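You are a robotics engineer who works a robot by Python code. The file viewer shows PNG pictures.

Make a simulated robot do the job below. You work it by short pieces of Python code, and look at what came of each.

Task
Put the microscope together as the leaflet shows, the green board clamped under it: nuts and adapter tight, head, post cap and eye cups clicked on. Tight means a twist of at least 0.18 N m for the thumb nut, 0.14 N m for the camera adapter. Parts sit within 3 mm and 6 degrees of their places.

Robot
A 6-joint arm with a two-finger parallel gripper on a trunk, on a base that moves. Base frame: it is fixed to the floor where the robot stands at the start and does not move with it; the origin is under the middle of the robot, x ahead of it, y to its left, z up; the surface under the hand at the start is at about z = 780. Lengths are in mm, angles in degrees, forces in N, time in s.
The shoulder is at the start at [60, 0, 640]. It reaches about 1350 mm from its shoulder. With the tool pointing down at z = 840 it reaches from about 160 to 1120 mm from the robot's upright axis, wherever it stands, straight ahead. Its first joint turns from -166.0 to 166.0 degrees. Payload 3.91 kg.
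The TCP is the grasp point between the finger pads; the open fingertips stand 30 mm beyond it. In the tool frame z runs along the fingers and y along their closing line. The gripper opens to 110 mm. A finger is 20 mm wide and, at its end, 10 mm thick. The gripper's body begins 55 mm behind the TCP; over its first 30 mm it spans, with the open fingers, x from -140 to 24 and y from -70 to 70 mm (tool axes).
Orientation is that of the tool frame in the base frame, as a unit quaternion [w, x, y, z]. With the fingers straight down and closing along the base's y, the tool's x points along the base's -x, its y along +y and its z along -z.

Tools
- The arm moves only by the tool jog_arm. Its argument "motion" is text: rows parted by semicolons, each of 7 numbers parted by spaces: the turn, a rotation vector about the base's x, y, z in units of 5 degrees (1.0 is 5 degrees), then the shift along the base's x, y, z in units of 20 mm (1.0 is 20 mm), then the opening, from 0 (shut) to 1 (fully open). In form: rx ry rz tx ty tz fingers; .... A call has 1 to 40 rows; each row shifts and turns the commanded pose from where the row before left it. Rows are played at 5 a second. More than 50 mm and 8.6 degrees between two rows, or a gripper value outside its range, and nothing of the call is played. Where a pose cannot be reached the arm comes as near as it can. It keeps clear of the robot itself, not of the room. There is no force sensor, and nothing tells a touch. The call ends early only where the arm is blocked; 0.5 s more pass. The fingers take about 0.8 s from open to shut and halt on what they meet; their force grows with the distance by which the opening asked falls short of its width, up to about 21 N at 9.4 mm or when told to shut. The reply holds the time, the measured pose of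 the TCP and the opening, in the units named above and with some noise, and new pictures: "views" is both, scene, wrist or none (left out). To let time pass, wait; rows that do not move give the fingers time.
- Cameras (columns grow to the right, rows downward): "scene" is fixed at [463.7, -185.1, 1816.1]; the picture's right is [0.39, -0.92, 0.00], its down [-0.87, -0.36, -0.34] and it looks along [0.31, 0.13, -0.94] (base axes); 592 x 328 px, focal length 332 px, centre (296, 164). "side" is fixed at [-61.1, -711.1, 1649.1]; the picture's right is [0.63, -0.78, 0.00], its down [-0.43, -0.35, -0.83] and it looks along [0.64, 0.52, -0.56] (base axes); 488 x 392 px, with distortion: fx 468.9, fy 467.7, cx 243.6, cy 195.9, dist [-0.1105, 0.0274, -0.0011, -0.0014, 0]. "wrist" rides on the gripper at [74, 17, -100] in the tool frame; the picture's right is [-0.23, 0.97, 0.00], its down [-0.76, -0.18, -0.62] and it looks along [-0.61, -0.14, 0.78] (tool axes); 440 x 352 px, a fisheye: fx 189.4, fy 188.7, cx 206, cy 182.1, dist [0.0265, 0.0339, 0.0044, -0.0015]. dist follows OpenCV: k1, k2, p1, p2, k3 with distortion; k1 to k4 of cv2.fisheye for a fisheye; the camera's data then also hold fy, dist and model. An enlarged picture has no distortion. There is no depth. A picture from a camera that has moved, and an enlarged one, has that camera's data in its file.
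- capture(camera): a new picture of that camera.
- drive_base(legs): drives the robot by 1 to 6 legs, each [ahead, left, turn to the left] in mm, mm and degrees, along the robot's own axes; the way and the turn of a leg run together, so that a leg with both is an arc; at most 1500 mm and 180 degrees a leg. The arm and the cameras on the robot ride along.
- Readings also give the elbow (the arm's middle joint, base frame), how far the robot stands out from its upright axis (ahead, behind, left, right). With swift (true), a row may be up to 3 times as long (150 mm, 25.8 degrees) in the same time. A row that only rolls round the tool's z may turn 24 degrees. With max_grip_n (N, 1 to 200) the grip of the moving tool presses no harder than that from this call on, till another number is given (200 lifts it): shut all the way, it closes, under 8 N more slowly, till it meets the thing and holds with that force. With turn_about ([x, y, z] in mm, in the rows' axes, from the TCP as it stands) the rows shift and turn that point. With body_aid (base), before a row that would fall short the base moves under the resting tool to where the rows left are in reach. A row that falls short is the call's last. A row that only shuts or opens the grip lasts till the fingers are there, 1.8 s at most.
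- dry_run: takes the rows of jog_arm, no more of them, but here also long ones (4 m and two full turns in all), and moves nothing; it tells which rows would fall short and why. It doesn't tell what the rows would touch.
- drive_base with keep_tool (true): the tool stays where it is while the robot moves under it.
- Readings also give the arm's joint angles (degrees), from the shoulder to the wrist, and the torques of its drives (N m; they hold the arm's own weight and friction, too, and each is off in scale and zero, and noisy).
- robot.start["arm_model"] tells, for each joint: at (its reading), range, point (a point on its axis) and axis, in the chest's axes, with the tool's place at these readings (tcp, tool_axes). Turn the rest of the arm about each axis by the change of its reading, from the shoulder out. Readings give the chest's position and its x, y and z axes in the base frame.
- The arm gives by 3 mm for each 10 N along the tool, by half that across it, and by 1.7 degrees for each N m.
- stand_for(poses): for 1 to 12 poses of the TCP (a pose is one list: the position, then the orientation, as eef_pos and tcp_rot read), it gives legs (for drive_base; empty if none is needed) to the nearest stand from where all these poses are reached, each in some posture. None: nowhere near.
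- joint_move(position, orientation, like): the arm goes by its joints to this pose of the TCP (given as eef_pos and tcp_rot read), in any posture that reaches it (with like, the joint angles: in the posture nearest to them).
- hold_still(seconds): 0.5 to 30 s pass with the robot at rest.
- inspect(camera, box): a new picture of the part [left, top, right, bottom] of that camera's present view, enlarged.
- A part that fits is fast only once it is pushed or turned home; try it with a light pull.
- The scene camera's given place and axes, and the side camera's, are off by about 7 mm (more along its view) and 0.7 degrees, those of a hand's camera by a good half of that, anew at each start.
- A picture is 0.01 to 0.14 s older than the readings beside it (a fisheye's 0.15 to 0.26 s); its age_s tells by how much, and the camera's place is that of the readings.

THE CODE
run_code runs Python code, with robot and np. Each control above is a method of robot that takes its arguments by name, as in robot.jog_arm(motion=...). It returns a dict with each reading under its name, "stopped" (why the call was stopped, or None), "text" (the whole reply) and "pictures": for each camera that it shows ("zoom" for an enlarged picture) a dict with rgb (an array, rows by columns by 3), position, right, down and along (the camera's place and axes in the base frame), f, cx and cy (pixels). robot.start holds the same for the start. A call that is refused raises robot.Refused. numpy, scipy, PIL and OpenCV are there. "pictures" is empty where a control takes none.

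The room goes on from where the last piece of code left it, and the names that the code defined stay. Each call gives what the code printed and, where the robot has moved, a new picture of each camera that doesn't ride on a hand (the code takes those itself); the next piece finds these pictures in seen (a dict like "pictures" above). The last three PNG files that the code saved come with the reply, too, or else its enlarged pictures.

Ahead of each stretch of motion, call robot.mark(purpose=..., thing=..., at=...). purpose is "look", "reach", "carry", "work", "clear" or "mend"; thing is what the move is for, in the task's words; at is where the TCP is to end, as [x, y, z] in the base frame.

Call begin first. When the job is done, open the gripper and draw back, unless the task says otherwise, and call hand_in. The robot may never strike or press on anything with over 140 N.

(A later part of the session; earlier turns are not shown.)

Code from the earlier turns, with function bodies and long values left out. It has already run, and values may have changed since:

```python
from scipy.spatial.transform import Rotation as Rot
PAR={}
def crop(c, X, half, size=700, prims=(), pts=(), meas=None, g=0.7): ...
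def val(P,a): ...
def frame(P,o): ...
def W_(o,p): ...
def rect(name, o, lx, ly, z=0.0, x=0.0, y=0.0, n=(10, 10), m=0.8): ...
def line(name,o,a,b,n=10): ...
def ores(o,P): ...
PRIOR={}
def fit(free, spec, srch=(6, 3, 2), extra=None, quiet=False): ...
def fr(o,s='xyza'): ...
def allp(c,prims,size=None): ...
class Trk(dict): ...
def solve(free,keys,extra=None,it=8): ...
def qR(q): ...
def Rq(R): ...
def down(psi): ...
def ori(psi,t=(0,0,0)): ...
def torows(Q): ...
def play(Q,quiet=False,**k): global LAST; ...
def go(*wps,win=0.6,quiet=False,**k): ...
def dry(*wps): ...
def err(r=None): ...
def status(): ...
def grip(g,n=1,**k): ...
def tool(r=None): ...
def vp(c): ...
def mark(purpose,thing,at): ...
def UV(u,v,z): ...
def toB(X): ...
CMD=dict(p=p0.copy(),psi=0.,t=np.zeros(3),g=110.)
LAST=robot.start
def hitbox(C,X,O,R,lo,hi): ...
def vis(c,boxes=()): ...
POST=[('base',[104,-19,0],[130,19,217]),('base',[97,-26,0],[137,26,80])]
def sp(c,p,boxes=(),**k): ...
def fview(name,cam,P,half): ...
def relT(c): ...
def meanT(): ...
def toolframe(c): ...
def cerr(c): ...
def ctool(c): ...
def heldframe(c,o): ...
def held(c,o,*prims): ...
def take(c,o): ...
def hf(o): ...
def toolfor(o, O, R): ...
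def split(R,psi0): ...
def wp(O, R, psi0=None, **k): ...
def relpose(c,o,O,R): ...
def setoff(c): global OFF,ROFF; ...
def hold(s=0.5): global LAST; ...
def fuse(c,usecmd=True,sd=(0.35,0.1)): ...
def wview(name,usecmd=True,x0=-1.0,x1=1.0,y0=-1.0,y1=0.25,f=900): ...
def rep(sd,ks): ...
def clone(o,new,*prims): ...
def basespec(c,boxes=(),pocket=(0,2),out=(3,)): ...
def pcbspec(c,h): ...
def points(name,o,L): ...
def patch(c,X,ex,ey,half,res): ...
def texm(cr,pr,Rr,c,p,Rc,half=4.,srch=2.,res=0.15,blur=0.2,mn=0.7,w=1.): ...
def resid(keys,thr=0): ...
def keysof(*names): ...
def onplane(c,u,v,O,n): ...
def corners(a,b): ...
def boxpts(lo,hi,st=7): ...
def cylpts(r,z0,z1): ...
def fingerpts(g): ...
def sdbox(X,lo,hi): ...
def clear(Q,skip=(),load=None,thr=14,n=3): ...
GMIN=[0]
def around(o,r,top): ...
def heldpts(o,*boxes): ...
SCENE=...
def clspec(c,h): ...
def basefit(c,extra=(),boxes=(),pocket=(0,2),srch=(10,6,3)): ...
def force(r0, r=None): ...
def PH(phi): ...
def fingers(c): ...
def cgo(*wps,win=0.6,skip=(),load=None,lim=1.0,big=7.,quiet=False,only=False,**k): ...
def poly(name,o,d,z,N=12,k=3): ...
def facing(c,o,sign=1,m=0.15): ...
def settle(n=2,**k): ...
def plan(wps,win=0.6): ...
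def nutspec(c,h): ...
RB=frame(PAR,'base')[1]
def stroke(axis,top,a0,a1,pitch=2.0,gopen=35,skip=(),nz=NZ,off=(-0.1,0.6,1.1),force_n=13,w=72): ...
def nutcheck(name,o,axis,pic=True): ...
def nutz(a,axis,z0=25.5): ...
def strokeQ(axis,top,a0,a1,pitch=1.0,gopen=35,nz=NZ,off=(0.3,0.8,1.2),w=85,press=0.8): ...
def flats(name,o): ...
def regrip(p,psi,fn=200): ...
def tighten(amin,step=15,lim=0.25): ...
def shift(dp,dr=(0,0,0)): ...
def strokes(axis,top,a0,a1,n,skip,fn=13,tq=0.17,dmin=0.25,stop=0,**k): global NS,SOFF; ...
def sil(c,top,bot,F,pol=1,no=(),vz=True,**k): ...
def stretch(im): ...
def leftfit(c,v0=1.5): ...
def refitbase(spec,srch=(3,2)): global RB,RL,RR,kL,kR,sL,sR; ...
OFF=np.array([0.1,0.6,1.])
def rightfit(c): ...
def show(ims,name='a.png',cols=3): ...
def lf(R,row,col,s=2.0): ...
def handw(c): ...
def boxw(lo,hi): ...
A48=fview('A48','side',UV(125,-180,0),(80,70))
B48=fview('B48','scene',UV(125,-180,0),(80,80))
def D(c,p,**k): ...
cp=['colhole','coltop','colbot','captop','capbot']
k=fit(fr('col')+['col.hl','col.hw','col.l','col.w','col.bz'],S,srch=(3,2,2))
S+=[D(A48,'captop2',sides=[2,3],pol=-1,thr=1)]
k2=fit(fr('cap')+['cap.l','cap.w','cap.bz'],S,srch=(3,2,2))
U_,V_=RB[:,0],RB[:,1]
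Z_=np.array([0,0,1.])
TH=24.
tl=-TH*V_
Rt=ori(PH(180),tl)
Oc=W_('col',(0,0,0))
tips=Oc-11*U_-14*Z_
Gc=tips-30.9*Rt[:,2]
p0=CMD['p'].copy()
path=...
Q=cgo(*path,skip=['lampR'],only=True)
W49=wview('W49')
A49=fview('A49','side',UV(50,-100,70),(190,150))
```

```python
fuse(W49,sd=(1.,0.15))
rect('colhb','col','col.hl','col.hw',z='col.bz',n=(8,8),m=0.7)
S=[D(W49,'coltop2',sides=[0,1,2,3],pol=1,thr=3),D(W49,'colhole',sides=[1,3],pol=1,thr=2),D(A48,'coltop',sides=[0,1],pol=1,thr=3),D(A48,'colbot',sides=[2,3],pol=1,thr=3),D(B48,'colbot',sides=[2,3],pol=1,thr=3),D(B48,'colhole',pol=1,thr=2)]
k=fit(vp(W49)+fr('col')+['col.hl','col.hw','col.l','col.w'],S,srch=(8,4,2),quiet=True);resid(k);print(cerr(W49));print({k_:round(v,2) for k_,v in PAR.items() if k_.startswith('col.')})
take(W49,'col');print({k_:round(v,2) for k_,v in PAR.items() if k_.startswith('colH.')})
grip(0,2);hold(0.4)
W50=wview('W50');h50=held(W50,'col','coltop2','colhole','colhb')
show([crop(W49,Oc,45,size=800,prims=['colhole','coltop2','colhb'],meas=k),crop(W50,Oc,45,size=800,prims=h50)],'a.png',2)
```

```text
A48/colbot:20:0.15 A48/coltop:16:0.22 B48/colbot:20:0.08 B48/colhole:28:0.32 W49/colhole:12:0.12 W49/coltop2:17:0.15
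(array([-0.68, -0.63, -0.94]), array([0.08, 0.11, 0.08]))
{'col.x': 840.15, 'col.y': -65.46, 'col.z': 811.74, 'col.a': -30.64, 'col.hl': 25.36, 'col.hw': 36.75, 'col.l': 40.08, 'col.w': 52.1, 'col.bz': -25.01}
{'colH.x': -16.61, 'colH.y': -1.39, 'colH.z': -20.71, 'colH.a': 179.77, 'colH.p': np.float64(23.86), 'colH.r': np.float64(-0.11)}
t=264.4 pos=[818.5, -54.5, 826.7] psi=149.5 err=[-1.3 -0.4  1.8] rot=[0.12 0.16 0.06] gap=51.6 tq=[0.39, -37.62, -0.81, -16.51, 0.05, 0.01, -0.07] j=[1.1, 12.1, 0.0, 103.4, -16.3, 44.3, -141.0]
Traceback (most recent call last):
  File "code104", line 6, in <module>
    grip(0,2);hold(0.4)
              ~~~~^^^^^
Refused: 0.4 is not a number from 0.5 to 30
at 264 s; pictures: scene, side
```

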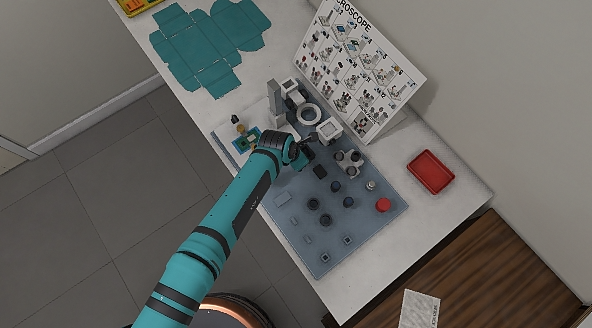

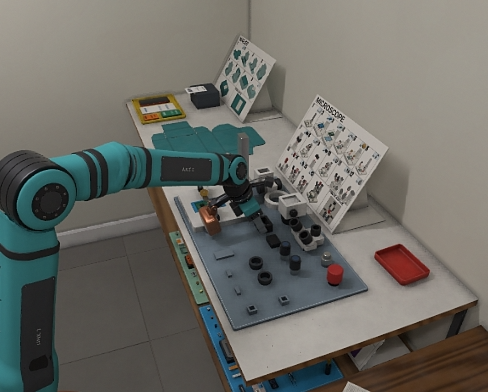

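```python
PAR['colH.y']=-0.1;PAR['colH.a']=180.
W50=wview('W50');h50=held(W50,'col','coltop2','colhole','colhb')
GMIN[0]=51.6
PT=UV(PAR['base.ptx'],0,PAR['base.ptz'])
w=wp(PT+[0,0,25+6],RB,psi0=149.5) if 0 else None
print(toolfor('col',PT+[0,0,31],RB))
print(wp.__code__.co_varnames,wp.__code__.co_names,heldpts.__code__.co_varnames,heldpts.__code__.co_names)
show([crop(W50,Oc,45,size=800,prims=h50)],'a.png',2)
```

```text
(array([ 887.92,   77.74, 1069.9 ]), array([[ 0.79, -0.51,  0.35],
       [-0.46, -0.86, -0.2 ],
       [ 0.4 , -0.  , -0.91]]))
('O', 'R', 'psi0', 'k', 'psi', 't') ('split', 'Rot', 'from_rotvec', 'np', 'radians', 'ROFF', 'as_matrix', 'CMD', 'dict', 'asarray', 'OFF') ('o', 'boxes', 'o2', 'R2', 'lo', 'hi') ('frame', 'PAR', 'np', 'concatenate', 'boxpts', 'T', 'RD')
at 264 s; pictures: a.png
```

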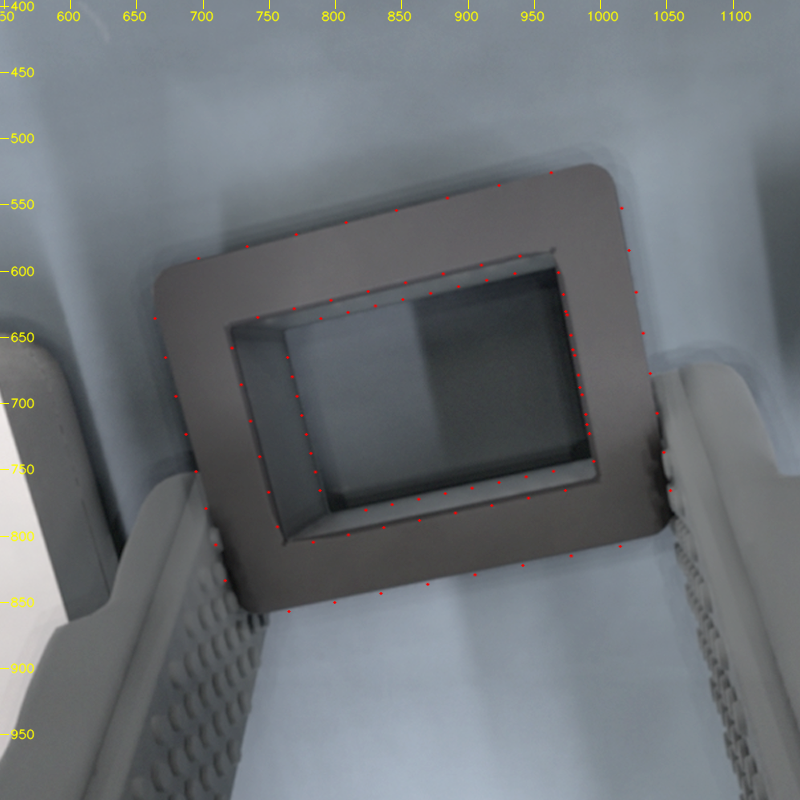

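```python
ld=heldpts('col',([-20,-26,-25],[20,26,0]))
w=wp(*toolfor('col',PT+[0,0,31],RB),psi0=149.5);print(w)
p0=CMD['p'].copy()
mark('carry','black collar',w['p'])
up=p0.copy();up[2]=w['p'][2]+8
path=[dict(p=p0+[0,0,60],v=110),dict(p=up+V_*35,v=190),dict(w,p=w['p']+[0,0,10],v=150),dict(w,v=40,s=1)]
cgo(*path,skip=['col'],load=ld,big=5,lim=-1.5)
hold(0.7)
W51=wview('W51');A51=fview('A51','side',PT+[0,0,30],(110,110));B51=fview('B51','scene',PT,(70,70))
h51=held(W51,'col','coltop2','colhole','colhb','colbot')
show([crop(W51,PT+[0,0,20],45,size=700,prims=h51[:3]+['posttop']),crop(A51,PT+[0,0,30],60,size=700,prims=h51+['posttop']),crop(B51,PT+[0,0,20],50,size=700,prims=h51+['posttop'])],'a.png',3)
```

```text
{'p': array([ 887.82,   77.14, 1068.9 ]), 'psi': np.float64(149.44935119545357), 't': array([-11.98, -20.66,   0.  ])}
clearance (16 rows): load-mat 3.5@0.3, load-post 6.2@16.0, copper-lampR 6.7@3.3, fingers-mat 9.2@0.3, fingers-plate 12.5@0.3
t=267.9 pos=[888.4, 75.4, 1071.2] psi=149.4 err=[ 0.58 -1.74  2.3 ] rot=[-0.07  0.25  0.05] gap=51.6 tq=[-0.25, -43.17, -1.4, -18.08, -0.01, -0.28, -0.12] j=[-8.9, 16.7, 0.0, 71.0, -15.5, 73.7, -138.7]
at 269 s; pictures: scene, side, a.png
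```

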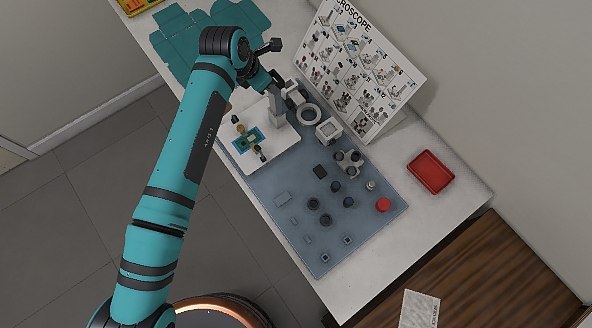

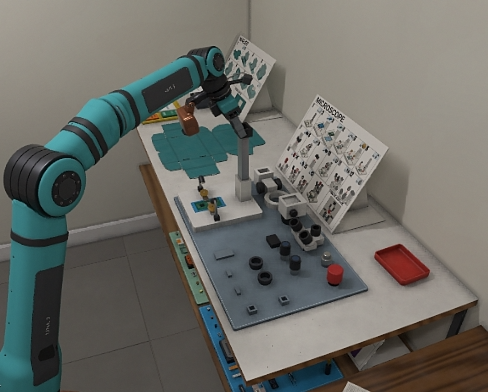

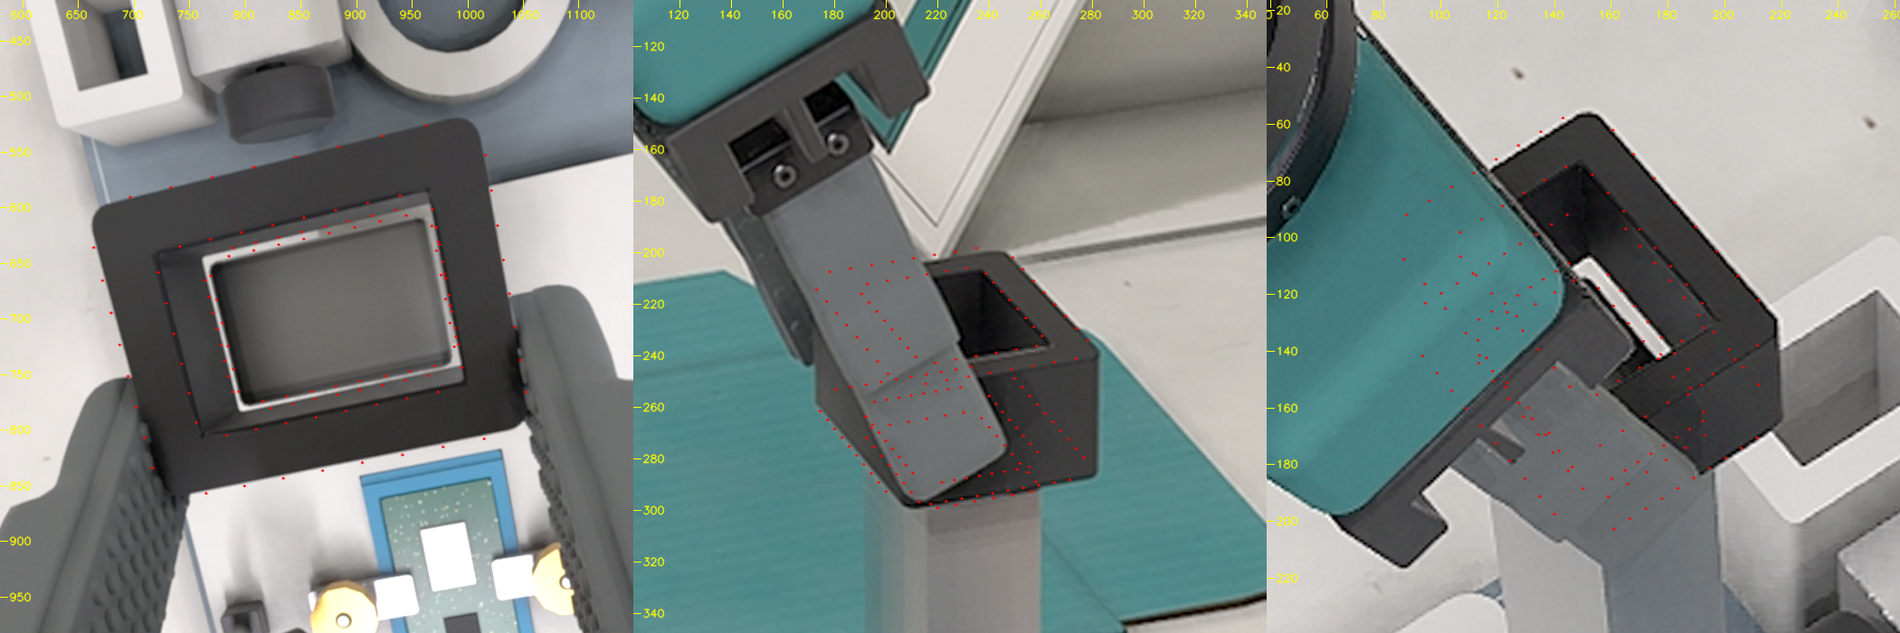

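```python
fuse(W51,sd=(1.,0.15))
print(vp(W51),hf('col'),{k_:PRIOR.get(k_) for k_ in hf('col')})
PRIOR['colH.p']=(PAR['colH.p'],0.4);PRIOR['colH.r']=(PAR['colH.r'],0.3);PRIOR['colH.z']=(PAR['colH.z'],0.6)
S=[D(W51,h51[0],sides=[0,2],pol=1,thr=4),D(W51,h51[2],pol=-1,thr=4),D(W51,'posttop',pol=1,thr=4)]
k=fit(vp(W51)+hf('col'),S,srch=(5,3,2));print(cerr(W51),relpose(W51,'col',PT,RB))
show([crop(W51,PT+[0,0,20],32,size=900,prims=h51[:3]+['posttop'],meas=k),allp(W51,['baseout','pocket','trayin','pcbout','armhole','armtop','ringin','ringout','matline'],size=None)],'a.png',2)
```

```text
['W51_0', 'W51_1', 'W51_2', 'W51_3', 'W51_4', 'W51_5'] ['colH.x', 'colH.y', 'colH.z', 'colH.a', 'colH.p', 'colH.r'] {'colH.x': None, 'colH.y': None, 'colH.z': None, 'colH.a': None, 'colH.p': None, 'colH.r': None}
W51_0=0.09(0.40)  W51_1=-0.79(0.40)  W51_2=2.63(0.30)  W51_3=-0.02(0.14)  W51_4=-0.02(0.14)  W51_5=0.08(0.12)  colH.x=-16.10(0.06)  colH.y=-0.39(0.13)  colH.z=-22.37(0.14)  colH.a=180.28(0.11)  colH.p=23.81(0.12)  colH.r=-0.30(0.27)
   res W51/W51:coltop2:16:0.06 W51/W51:colhb:28:0.23 W51/posttop:28:0.20
(array([ 0.01, -0.63,  3.27]), array([-0.07,  0.14,  0.16])) (array([ 0.73, -0.75, 31.52]), array([-0.37,  0.02,  0.42]))
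at 269 s; pictures: a.png
```

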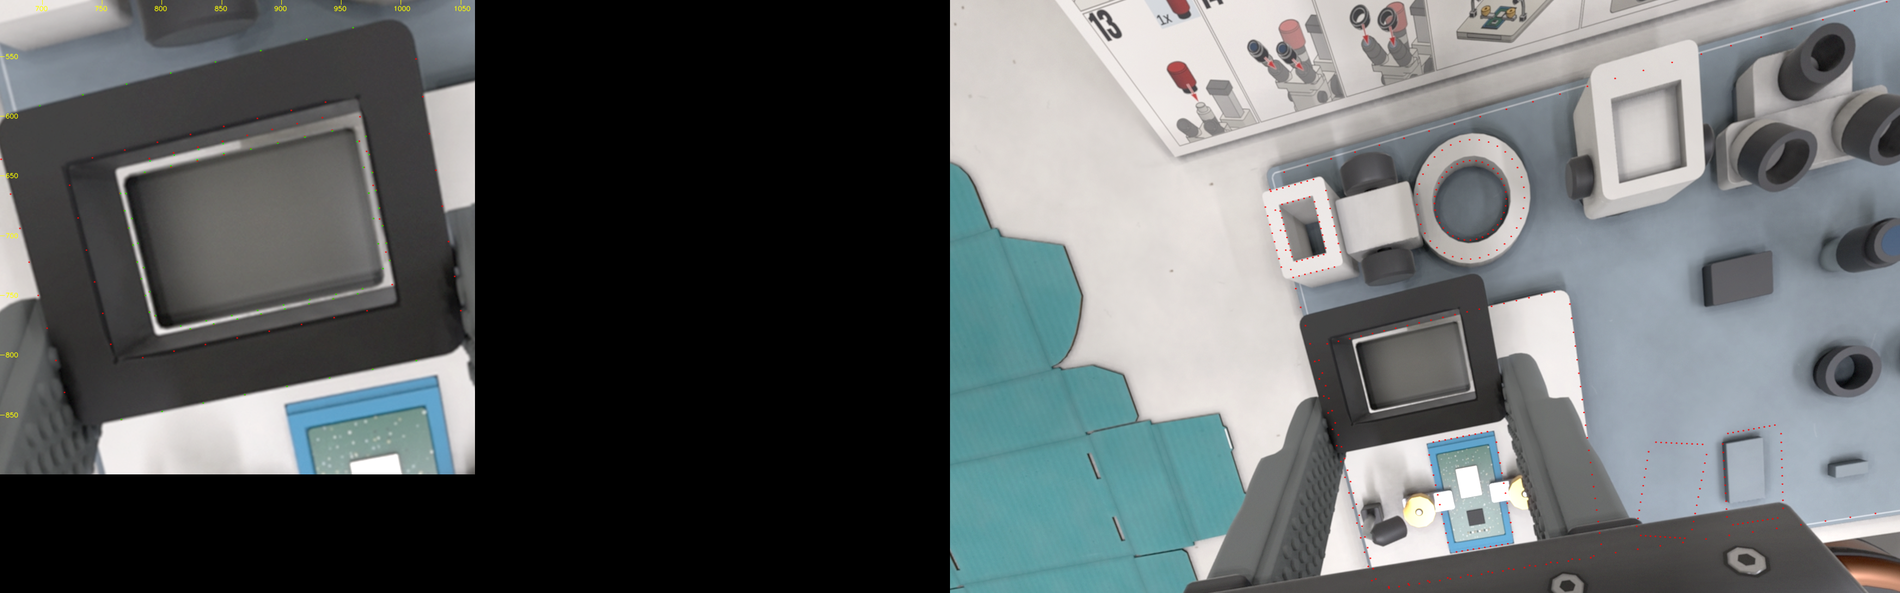

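```python
def maskfn(c,polys):
    pass
colbox=[([90,-45,222],[140,45,252])]
def postfit(c,h,o='col',free=None,show_=True):
    fuse(c,sd=(1.,0.15))
    S=[D(c,h[0],sides=[0,2],pol=1,thr=4),D(c,h[2],pol=-1,thr=4),D(c,'posttop',pol=1,thr=4),sp(c,'baseout',colbox,sides=[0,3],thr=2.),sp(c,'pocket',colbox,sides=[0,2],pol=1,thr=4)]
    k=fit(vp(c)+(free if free is not None else hf(o)),S,srch=(5,3,2),quiet=True);resid(k);print(cerr(c),relpose(c,o,PT,RB));return k
PRIOR['colH.z']=(-20.7,0.3)
k=postfit(W51,h51);print({k_:round(v,2) for k_,v in PAR.items() if k_.startswith('colH.')})
show([crop(W51,PT+[0,0,20],32,size=900,prims=h51[:3]+['posttop'],meas=k),crop(A51,PT+[0,0,15],40,size=900,prims=h51+['posttop'])],'a.png',2)
```

```text
Traceback (most recent call last):
  File "code108", line 9, in <module>
    k=postfit(W51,h51);print({k_:round(v,2) for k_,v in PAR.items() if k_.startswith('colH.')})
  File "code108", line 7, in postfit
    k=fit(vp(c)+(free if free is not None else hf(o)),S,srch=(5,3,2),quiet=True);resid(k);print(cerr(c),relpose(c,o,PT,RB));return k
ValueError: not enough values to unpack (expected 3, got 2)
at 269 s; pictures: none, as the robot has not moved
```

```python
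print(POST)
colbox=[('base',(90,-45,222),(140,45,252))] if isinstance(POST[0][0],str) else [((90,-45,222),(140,45,252),'base')]
k=postfit(W51,h51);print({k_:round(v,2) for k_,v in PAR.items() if k_.startswith('colH.')})
show([crop(W51,PT+[0,0,20],32,size=900,prims=h51[:3]+['posttop'],meas=k),crop(A51,PT+[0,0,15],40,size=900,prims=h51+['posttop'])],'a.png',2)
```

```text
[('base', [104, -19, 0], [130, 19, 217]), ('base', [97, -26, 0], [137, 26, 80])]
W51/W51:colhb:24:0.32 W51/W51:coltop2:16:0.24 W51/baseout:8:0.03 W51/posttop:28:0.22
(array([-0.02, -0.67,  3.21]), array([-0.01,  0.1 ,  0.16])) (array([ 0.71, -0.81, 31.79]), array([-0.32, -0.13,  0.41]))
{'colH.x': -16.22, 'colH.y': -0.37, 'colH.z': -22.06, 'colH.a': 180.27, 'colH.p': 23.67, 'colH.r': -0.34}
at 269 s; pictures: a.png
```

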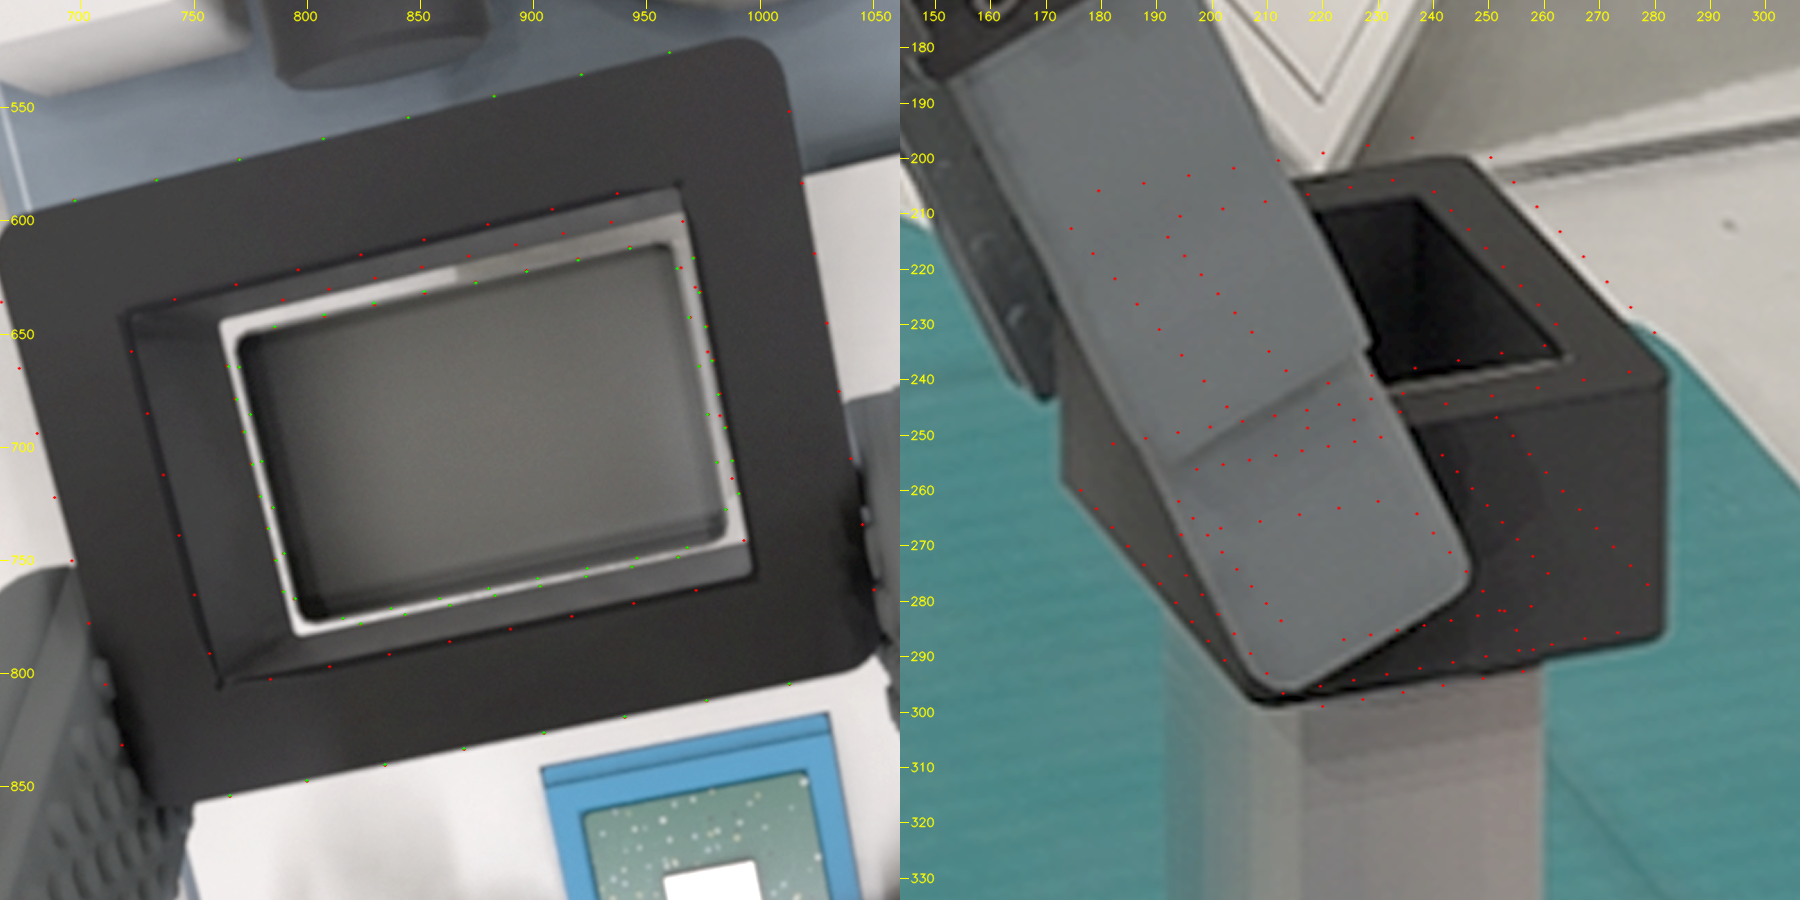

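```python
def corr(c,o,O,R,goal,dxy=(0,0),v=15,rot=(1,1,1),**k):
    # waypoint that brings held object o from where view c shows it to O+R@goal with attitude R
    To,Ro=toolfor(o,O+R@np.array(goal,float),R)
    Tc,Rc=ctool(c)
    dR=Rot.from_matrix(Ro@Rc.T).as_rotvec()*np.array(rot)
    Oh,Rh=heldframe(c,o)(PAR)
    dRm=Rot.from_rotvec(dR).as_matrix()
    Tn=O+R@np.array(goal,float)-dRm@(Oh-Tc)
    cp,cpsi,ct=c['cmd']['p'],c['cmd']['psi'],c['cmd']['t']
    psi,t=split(dRm@ori(cpsi,ct),cpsi)
    return dict(p=cp+Tn-Tc+R@np.r_[dxy,0],psi=float(psi),t=t,v=v,**k)
print(W51['cmd'],CMD)
w=corr(W51,'col',PT,RB,(0,0,27.),dxy=(-0.1,0),s=1);print(w, RB.T@(w['p']-CMD['p']))
```

```text
{'p': array([ 887.82,   77.14, 1068.9 ]), 'psi': 149.44935119545357, 't': array([-11.98, -20.66,   0.  ]), 'g': 0.0} {'p': array([ 887.82,   77.14, 1068.9 ]), 'psi': 149.44935119545357, 't': array([-11.98, -20.66,   0.  ]), 'g': 0.0}
{'p': array([ 887.61,   78.32, 1064.16]), 'psi': 148.97438579960942, 't': array([-11.8 , -20.61,   0.  ]), 'v': 15, 's': 1} [-0.79  0.9  -4.74]
at 269 s; pictures: none, as the robot has not moved
```

```python
go(w);hold(0.6);r0=dict(LAST)
W52=wview('W52');A52=fview('A52','side',PT+[0,0,30],(110,110))
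h52=held(W52,'col','coltop2','colhole','colhb','colbot')
k=postfit(W52,h52,free=[])
show([crop(W52,PT+[0,0,20],30,size=900,prims=h52[:3]+['posttop'],meas=k),crop(A52,PT+[0,0,15],40,size=900,prims=['posttop'])],'a.png',2)
```

```text
t=270.2 pos=[885.9, 76.7, 1064.1] psi=149.0 err=[-1.71 -1.62 -0.06] rot=[0.1  0.52 0.08] gap=51.6 tq=[-1.47, -43.33, -1.47, -18.44, -0.09, -0.16, -0.09] j=[-8.9, 16.8, 0.0, 71.5, -15.2, 73.6, -138.1]
W52/W52:colhb:24:0.23 W52/W52:coltop2:16:0.24 W52/baseout:7:0.01 W52/posttop:6:0.08
(array([-1.34, -0.14,  0.75]), array([0.01, 0.3 , 0.08])) (array([-1.55, -0.27, 24.46]), array([-0.09,  0.18, -0.08]))
at 271 s; pictures: scene, side, a.png
```

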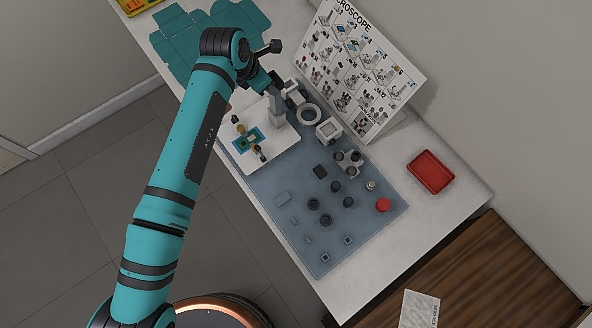

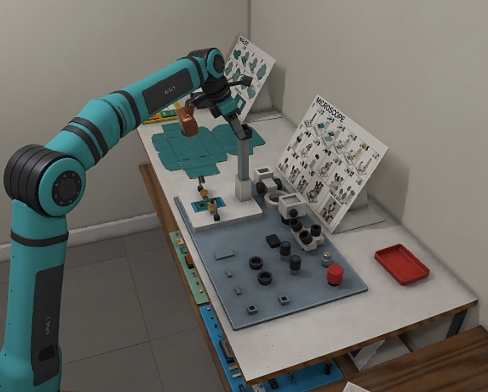

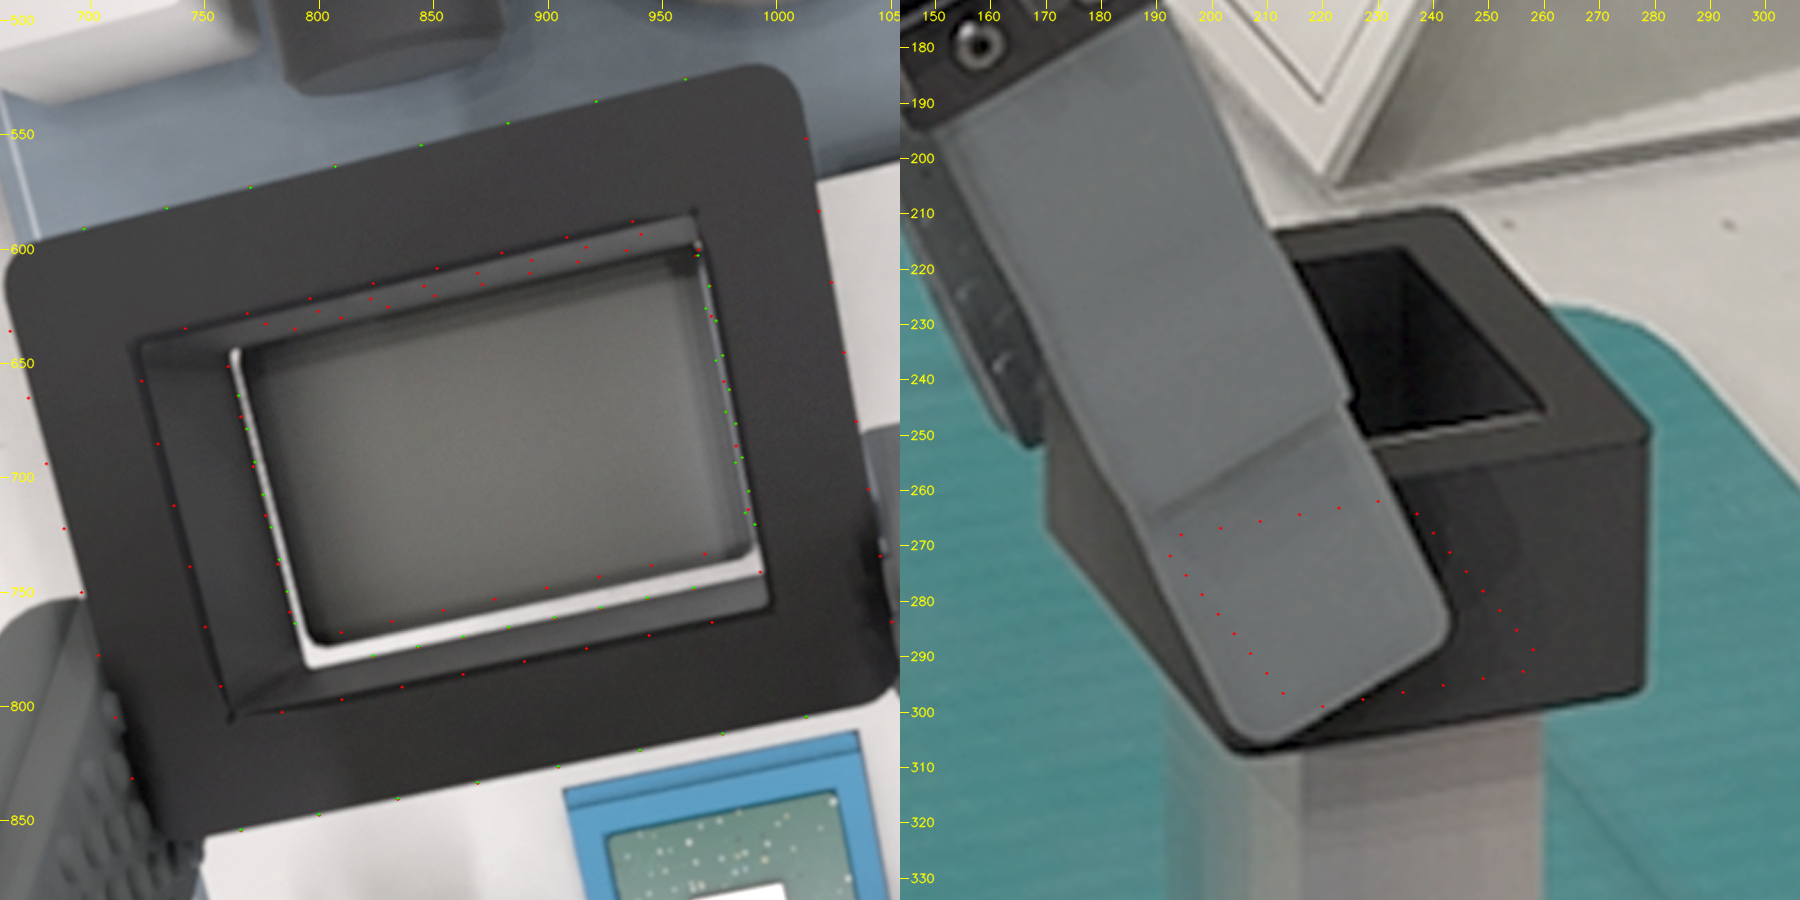

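```python
PAR['col.hl']=25.45;PAR['col.hw']=37.3
def postfit(c,h,o='col',free=None,srch=(8,3,2),ps=(0,1,2,3),hs=(0,1,2,3)):
    fuse(c,sd=(1.,0.15))
    S=[D(c,h[0],sides=[0,2],pol=1,thr=4),D(c,h[2],sides=list(hs),pol=-1,thr=4),D(c,'posttop',sides=list(ps),pol=1,thr=4),sp(c,'baseout',colbox,sides=[0,3],thr=2.),sp(c,'pocket',colbox,sides=[0,2],pol=1,thr=4)]
    k=fit(vp(c)+(free if free is not None else hf(o)),S,srch=srch,quiet=True);resid(k);print(cerr(c),relpose(c,o,PT,RB));return k
k=postfit(W52,h52,free=['colH.x','colH.y','colH.a'],ps=(1,2,3),hs=(1,2,3))
show([crop(W52,PT+[0,0,20],30,size=900,prims=h52[:3]+['posttop'],meas=k)],'a.png',2)
```

```text
W52/W52:colhb:16:0.19 W52/W52:coltop2:16:0.26 W52/baseout:8:0.04 W52/posttop:20:0.29
(array([-0.33, -0.86,  4.26]), array([0.12, 0.16, 0.07])) (array([-0.26, -0.04, 28.02]), array([ 0.09,  0.11, -0.13]))
at 271 s; pictures: a.png
```

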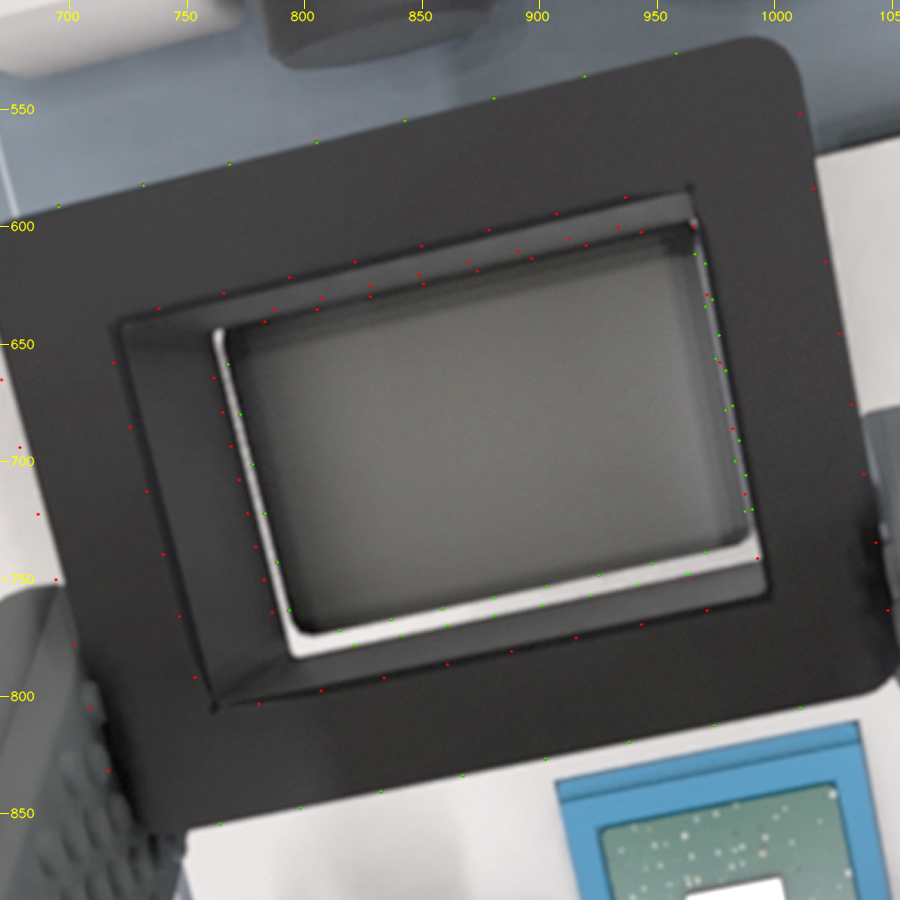

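```python
go(dict(p=CMD['p']+0.75*U_-0.7*Z_,v=10,s=1));hold(0.6);r0=dict(LAST)
W53=wview('W53');A53=fview('A53','side',PT+[0,0,30],(110,110))
show([crop(W53,PT+[0,0,20],30,size=900),crop(A53,PT+[0,0,15],40,size=900,prims=['posttop'])],'a.png',2)
```

```text
t=271.8 pos=[889.0, 77.2, 1064.6] psi=149.0 err=[ 0.75 -0.74  1.14] rot=[0.1  0.52 0.08] gap=51.6 tq=[-0.72, -44.08, -1.08, -18.22, -0.01, -0.2, -0.08] j=[-8.9, 16.9, 0.0, 71.5, -15.2, 73.5, -138.1]
at 272 s; pictures: scene, side, a.png
```

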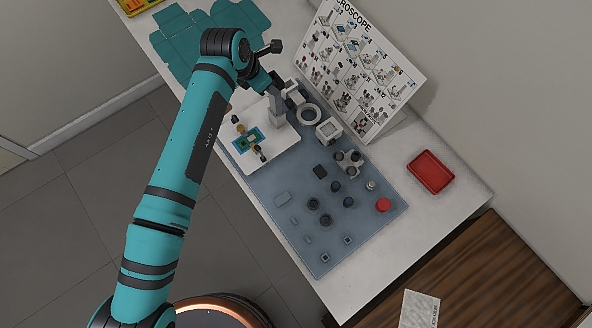

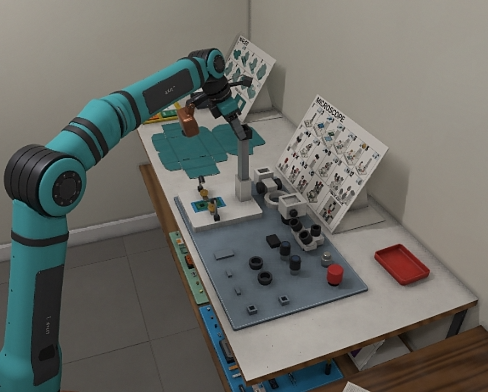

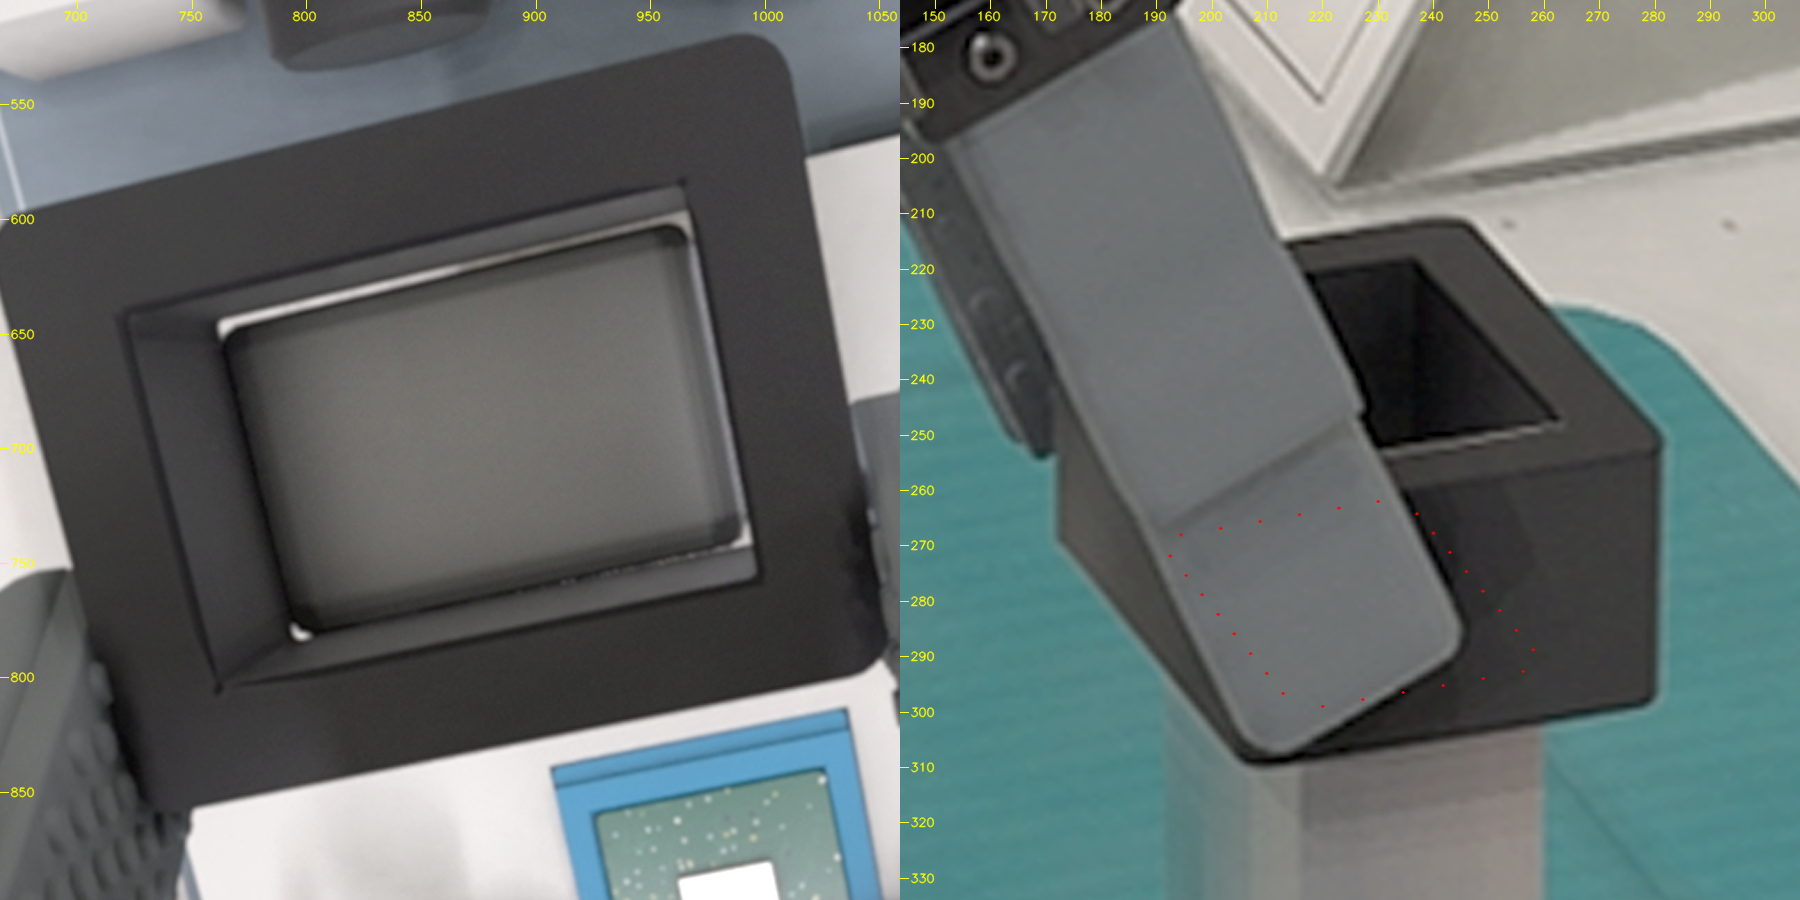

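```python
ims=[]
for i in range(3):
    hold(0.5);c=wview('W54');ims.append(crop(c,PT+[0,0,20],24,size=600));status()
show(ims,'a.png',3)
```

```text
t=272.9 pos=[888.9, 77.2, 1064.7] psi=149.0 err=[ 0.65 -0.74  1.24] rot=[-0.01  0.55  0.06] gap=51.6 tq=[-1.01, -43.65, -0.91, -18.75, -0.12, -0.2, -0.08] j=[-8.9, 16.8, 0.0, 71.5, -15.2, 73.5, -138.1]
t=273.4 pos=[888.9, 77.2, 1064.7] psi=149.0 err=[ 0.65 -0.74  1.24] rot=[-0.01  0.55  0.06] gap=51.6 tq=[-0.85, -43.69, -1.68, -18.55, -0.11, -0.23, -0.03] j=[-8.9, 16.8, 0.0, 71.5, -15.2, 73.5, -138.1]
t=273.9 pos=[888.9, 77.2, 1064.7] psi=149.0 err=[ 0.65 -0.74  1.24] rot=[-0.04  0.44  0.06] gap=51.6 tq=[-0.98, -43.49, -1.36, -18.09, -0.07, -0.22, -0.06] j=[-8.9, 16.8, 0.0, 71.5, -15.2, 73.5, -138.1]
at 274 s; pictures: scene, side, a.png
```

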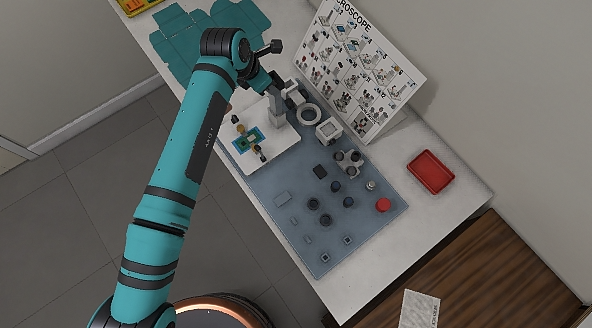

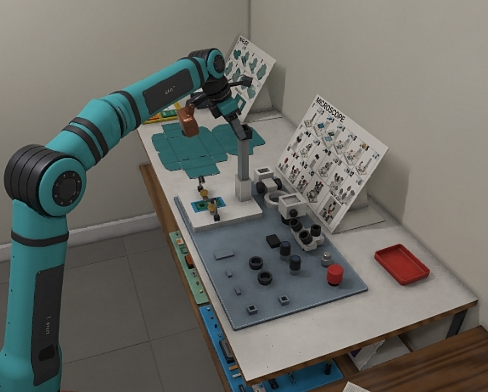

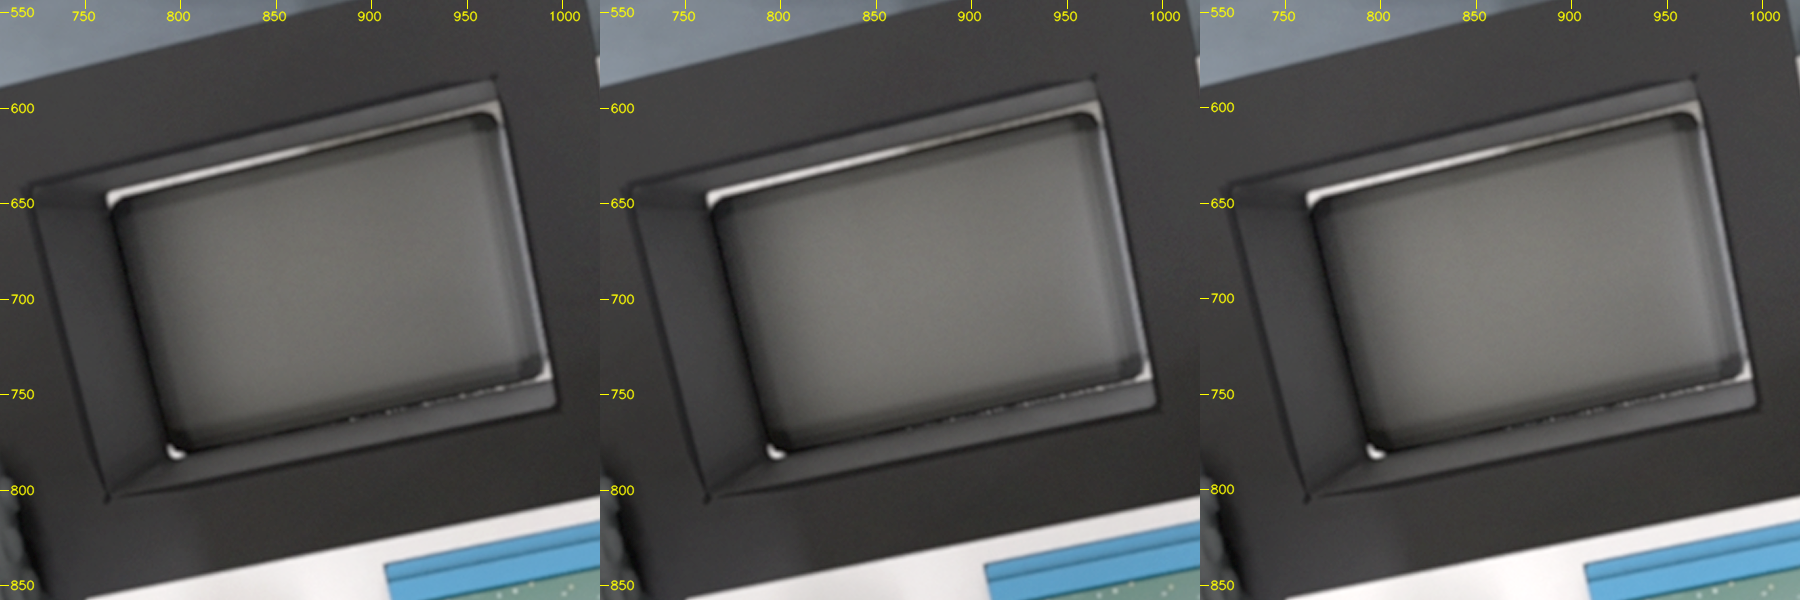

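```python
r0=dict(LAST)
go(dict(p=CMD['p']-0.15*U_+0.3*V_-4*Z_,v=10,s=1));hold(0.5);print(force(r0))
W55=wview('W55');A55=fview('A55','side',PT+[0,0,30],(110,110));h55=held(W55,'col','coltop2','colhole','colhb')
show([crop(W55,PT+[0,0,20],30,size=900,prims=h55),crop(A55,PT+[0,0,15],40,size=900,prims=['posttop'])],'a.png',2)
```

```text
t=275.3 pos=[889.1, 76.9, 1060.2] psi=149.0 err=[ 0.83 -1.37  0.74] rot=[-0.09  0.19 -0.06] gap=51.6 tq=[-0.83, -42.97, -1.14, -18.35, 0.04, -0.12, -0.11] j=[-9.0, 16.7, 0.0, 72.1, -15.4, 72.8, -137.8]
[0.7  0.44]
at 276 s; pictures: scene, side, a.png
```

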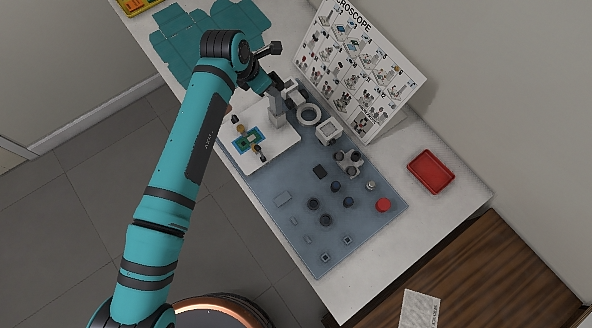

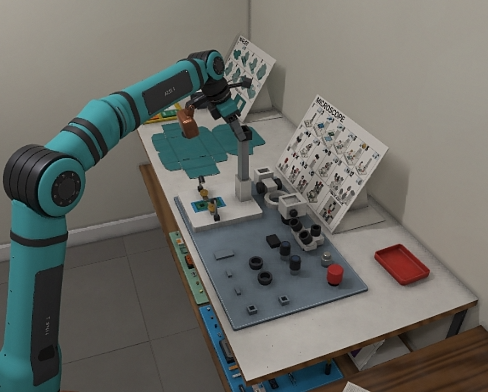

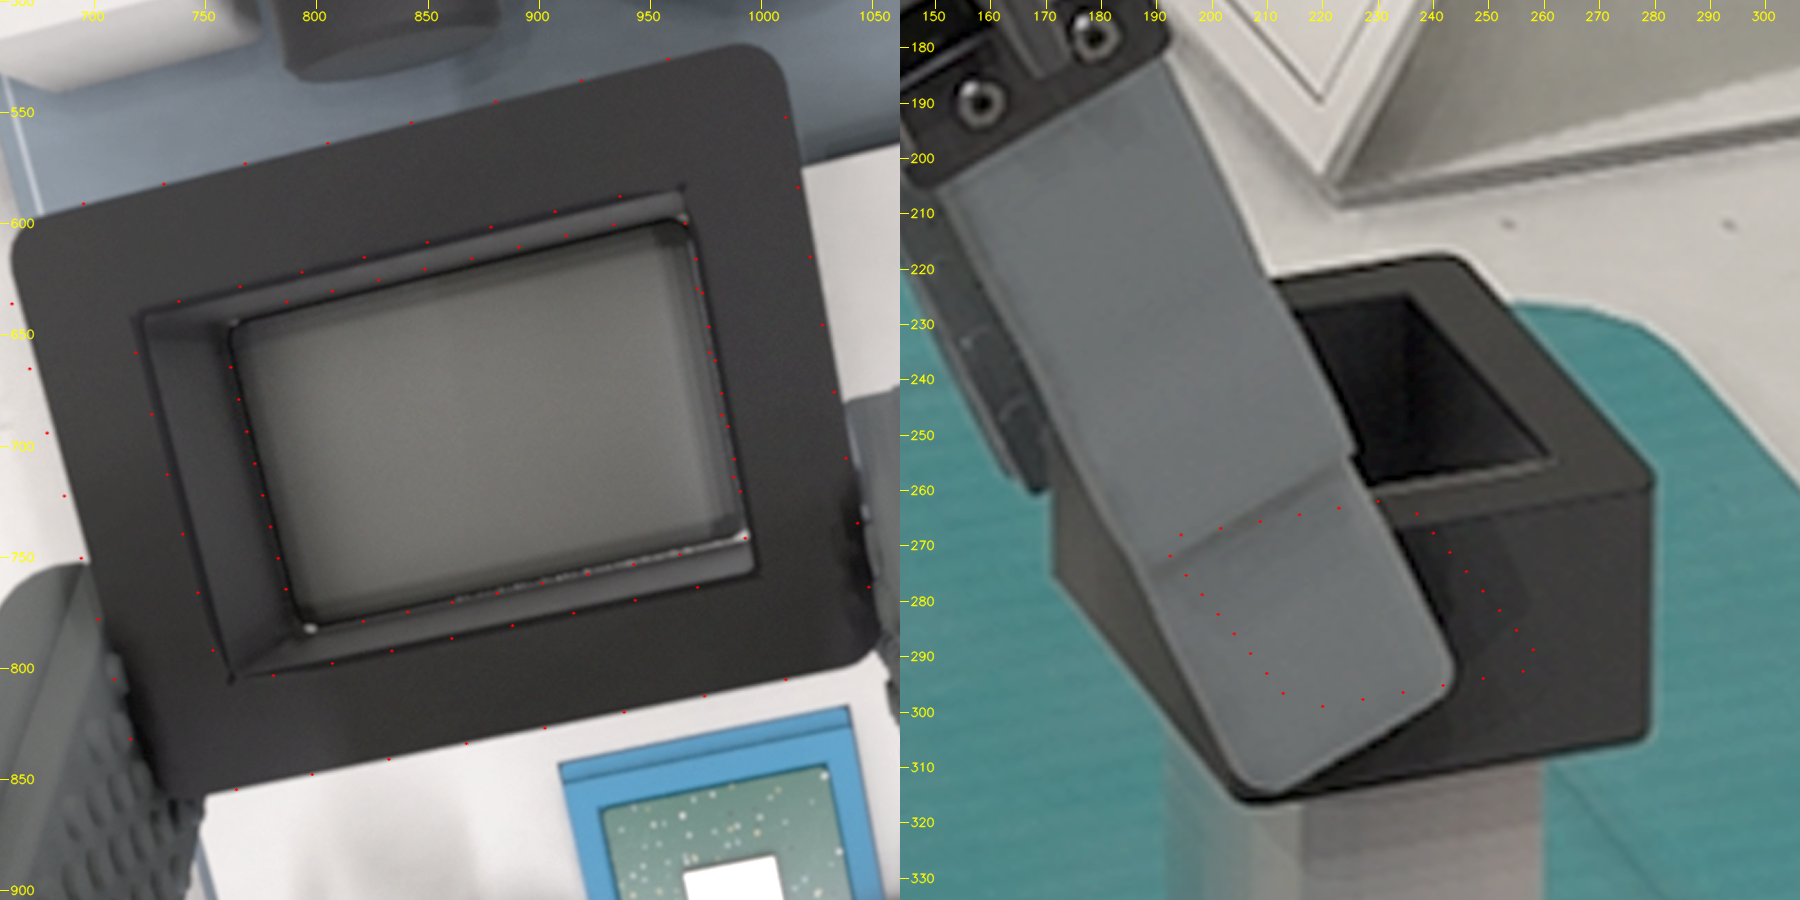

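```python
mark('carry','black collar',CMD['p']-[0,0,140])
go(dict(p=CMD['p']-20*Z_,v=30),dict(p=CMD['p']-118*Z_,v=60,s=1));hold(0.5)
W56=wview('W56');A56=fview('A56','side',UV(100,0,170),(130,130));h56=held(W56,'col','coltop2','colhole','colhb')
show([crop(W56,PT,30,size=700,prims=['posttop']),crop(A56,UV(100,0,170),110,size=1000,prims=['posttop'])],'a.png',2)
```

```text
t=279.2 pos=[887.7, 78.3, 941.8] psi=149.0 err=[-0.57  0.03  0.34] rot=[-0.01  0.06 -0.04] gap=51.6 tq=[-0.95, -43.89, -1.37, -17.87, -0.11, -0.19, -0.1] j=[-8.9, 16.7, 0.0, 84.5, -16.8, 60.8, -134.1]
at 280 s; pictures: scene, side, a.png
```

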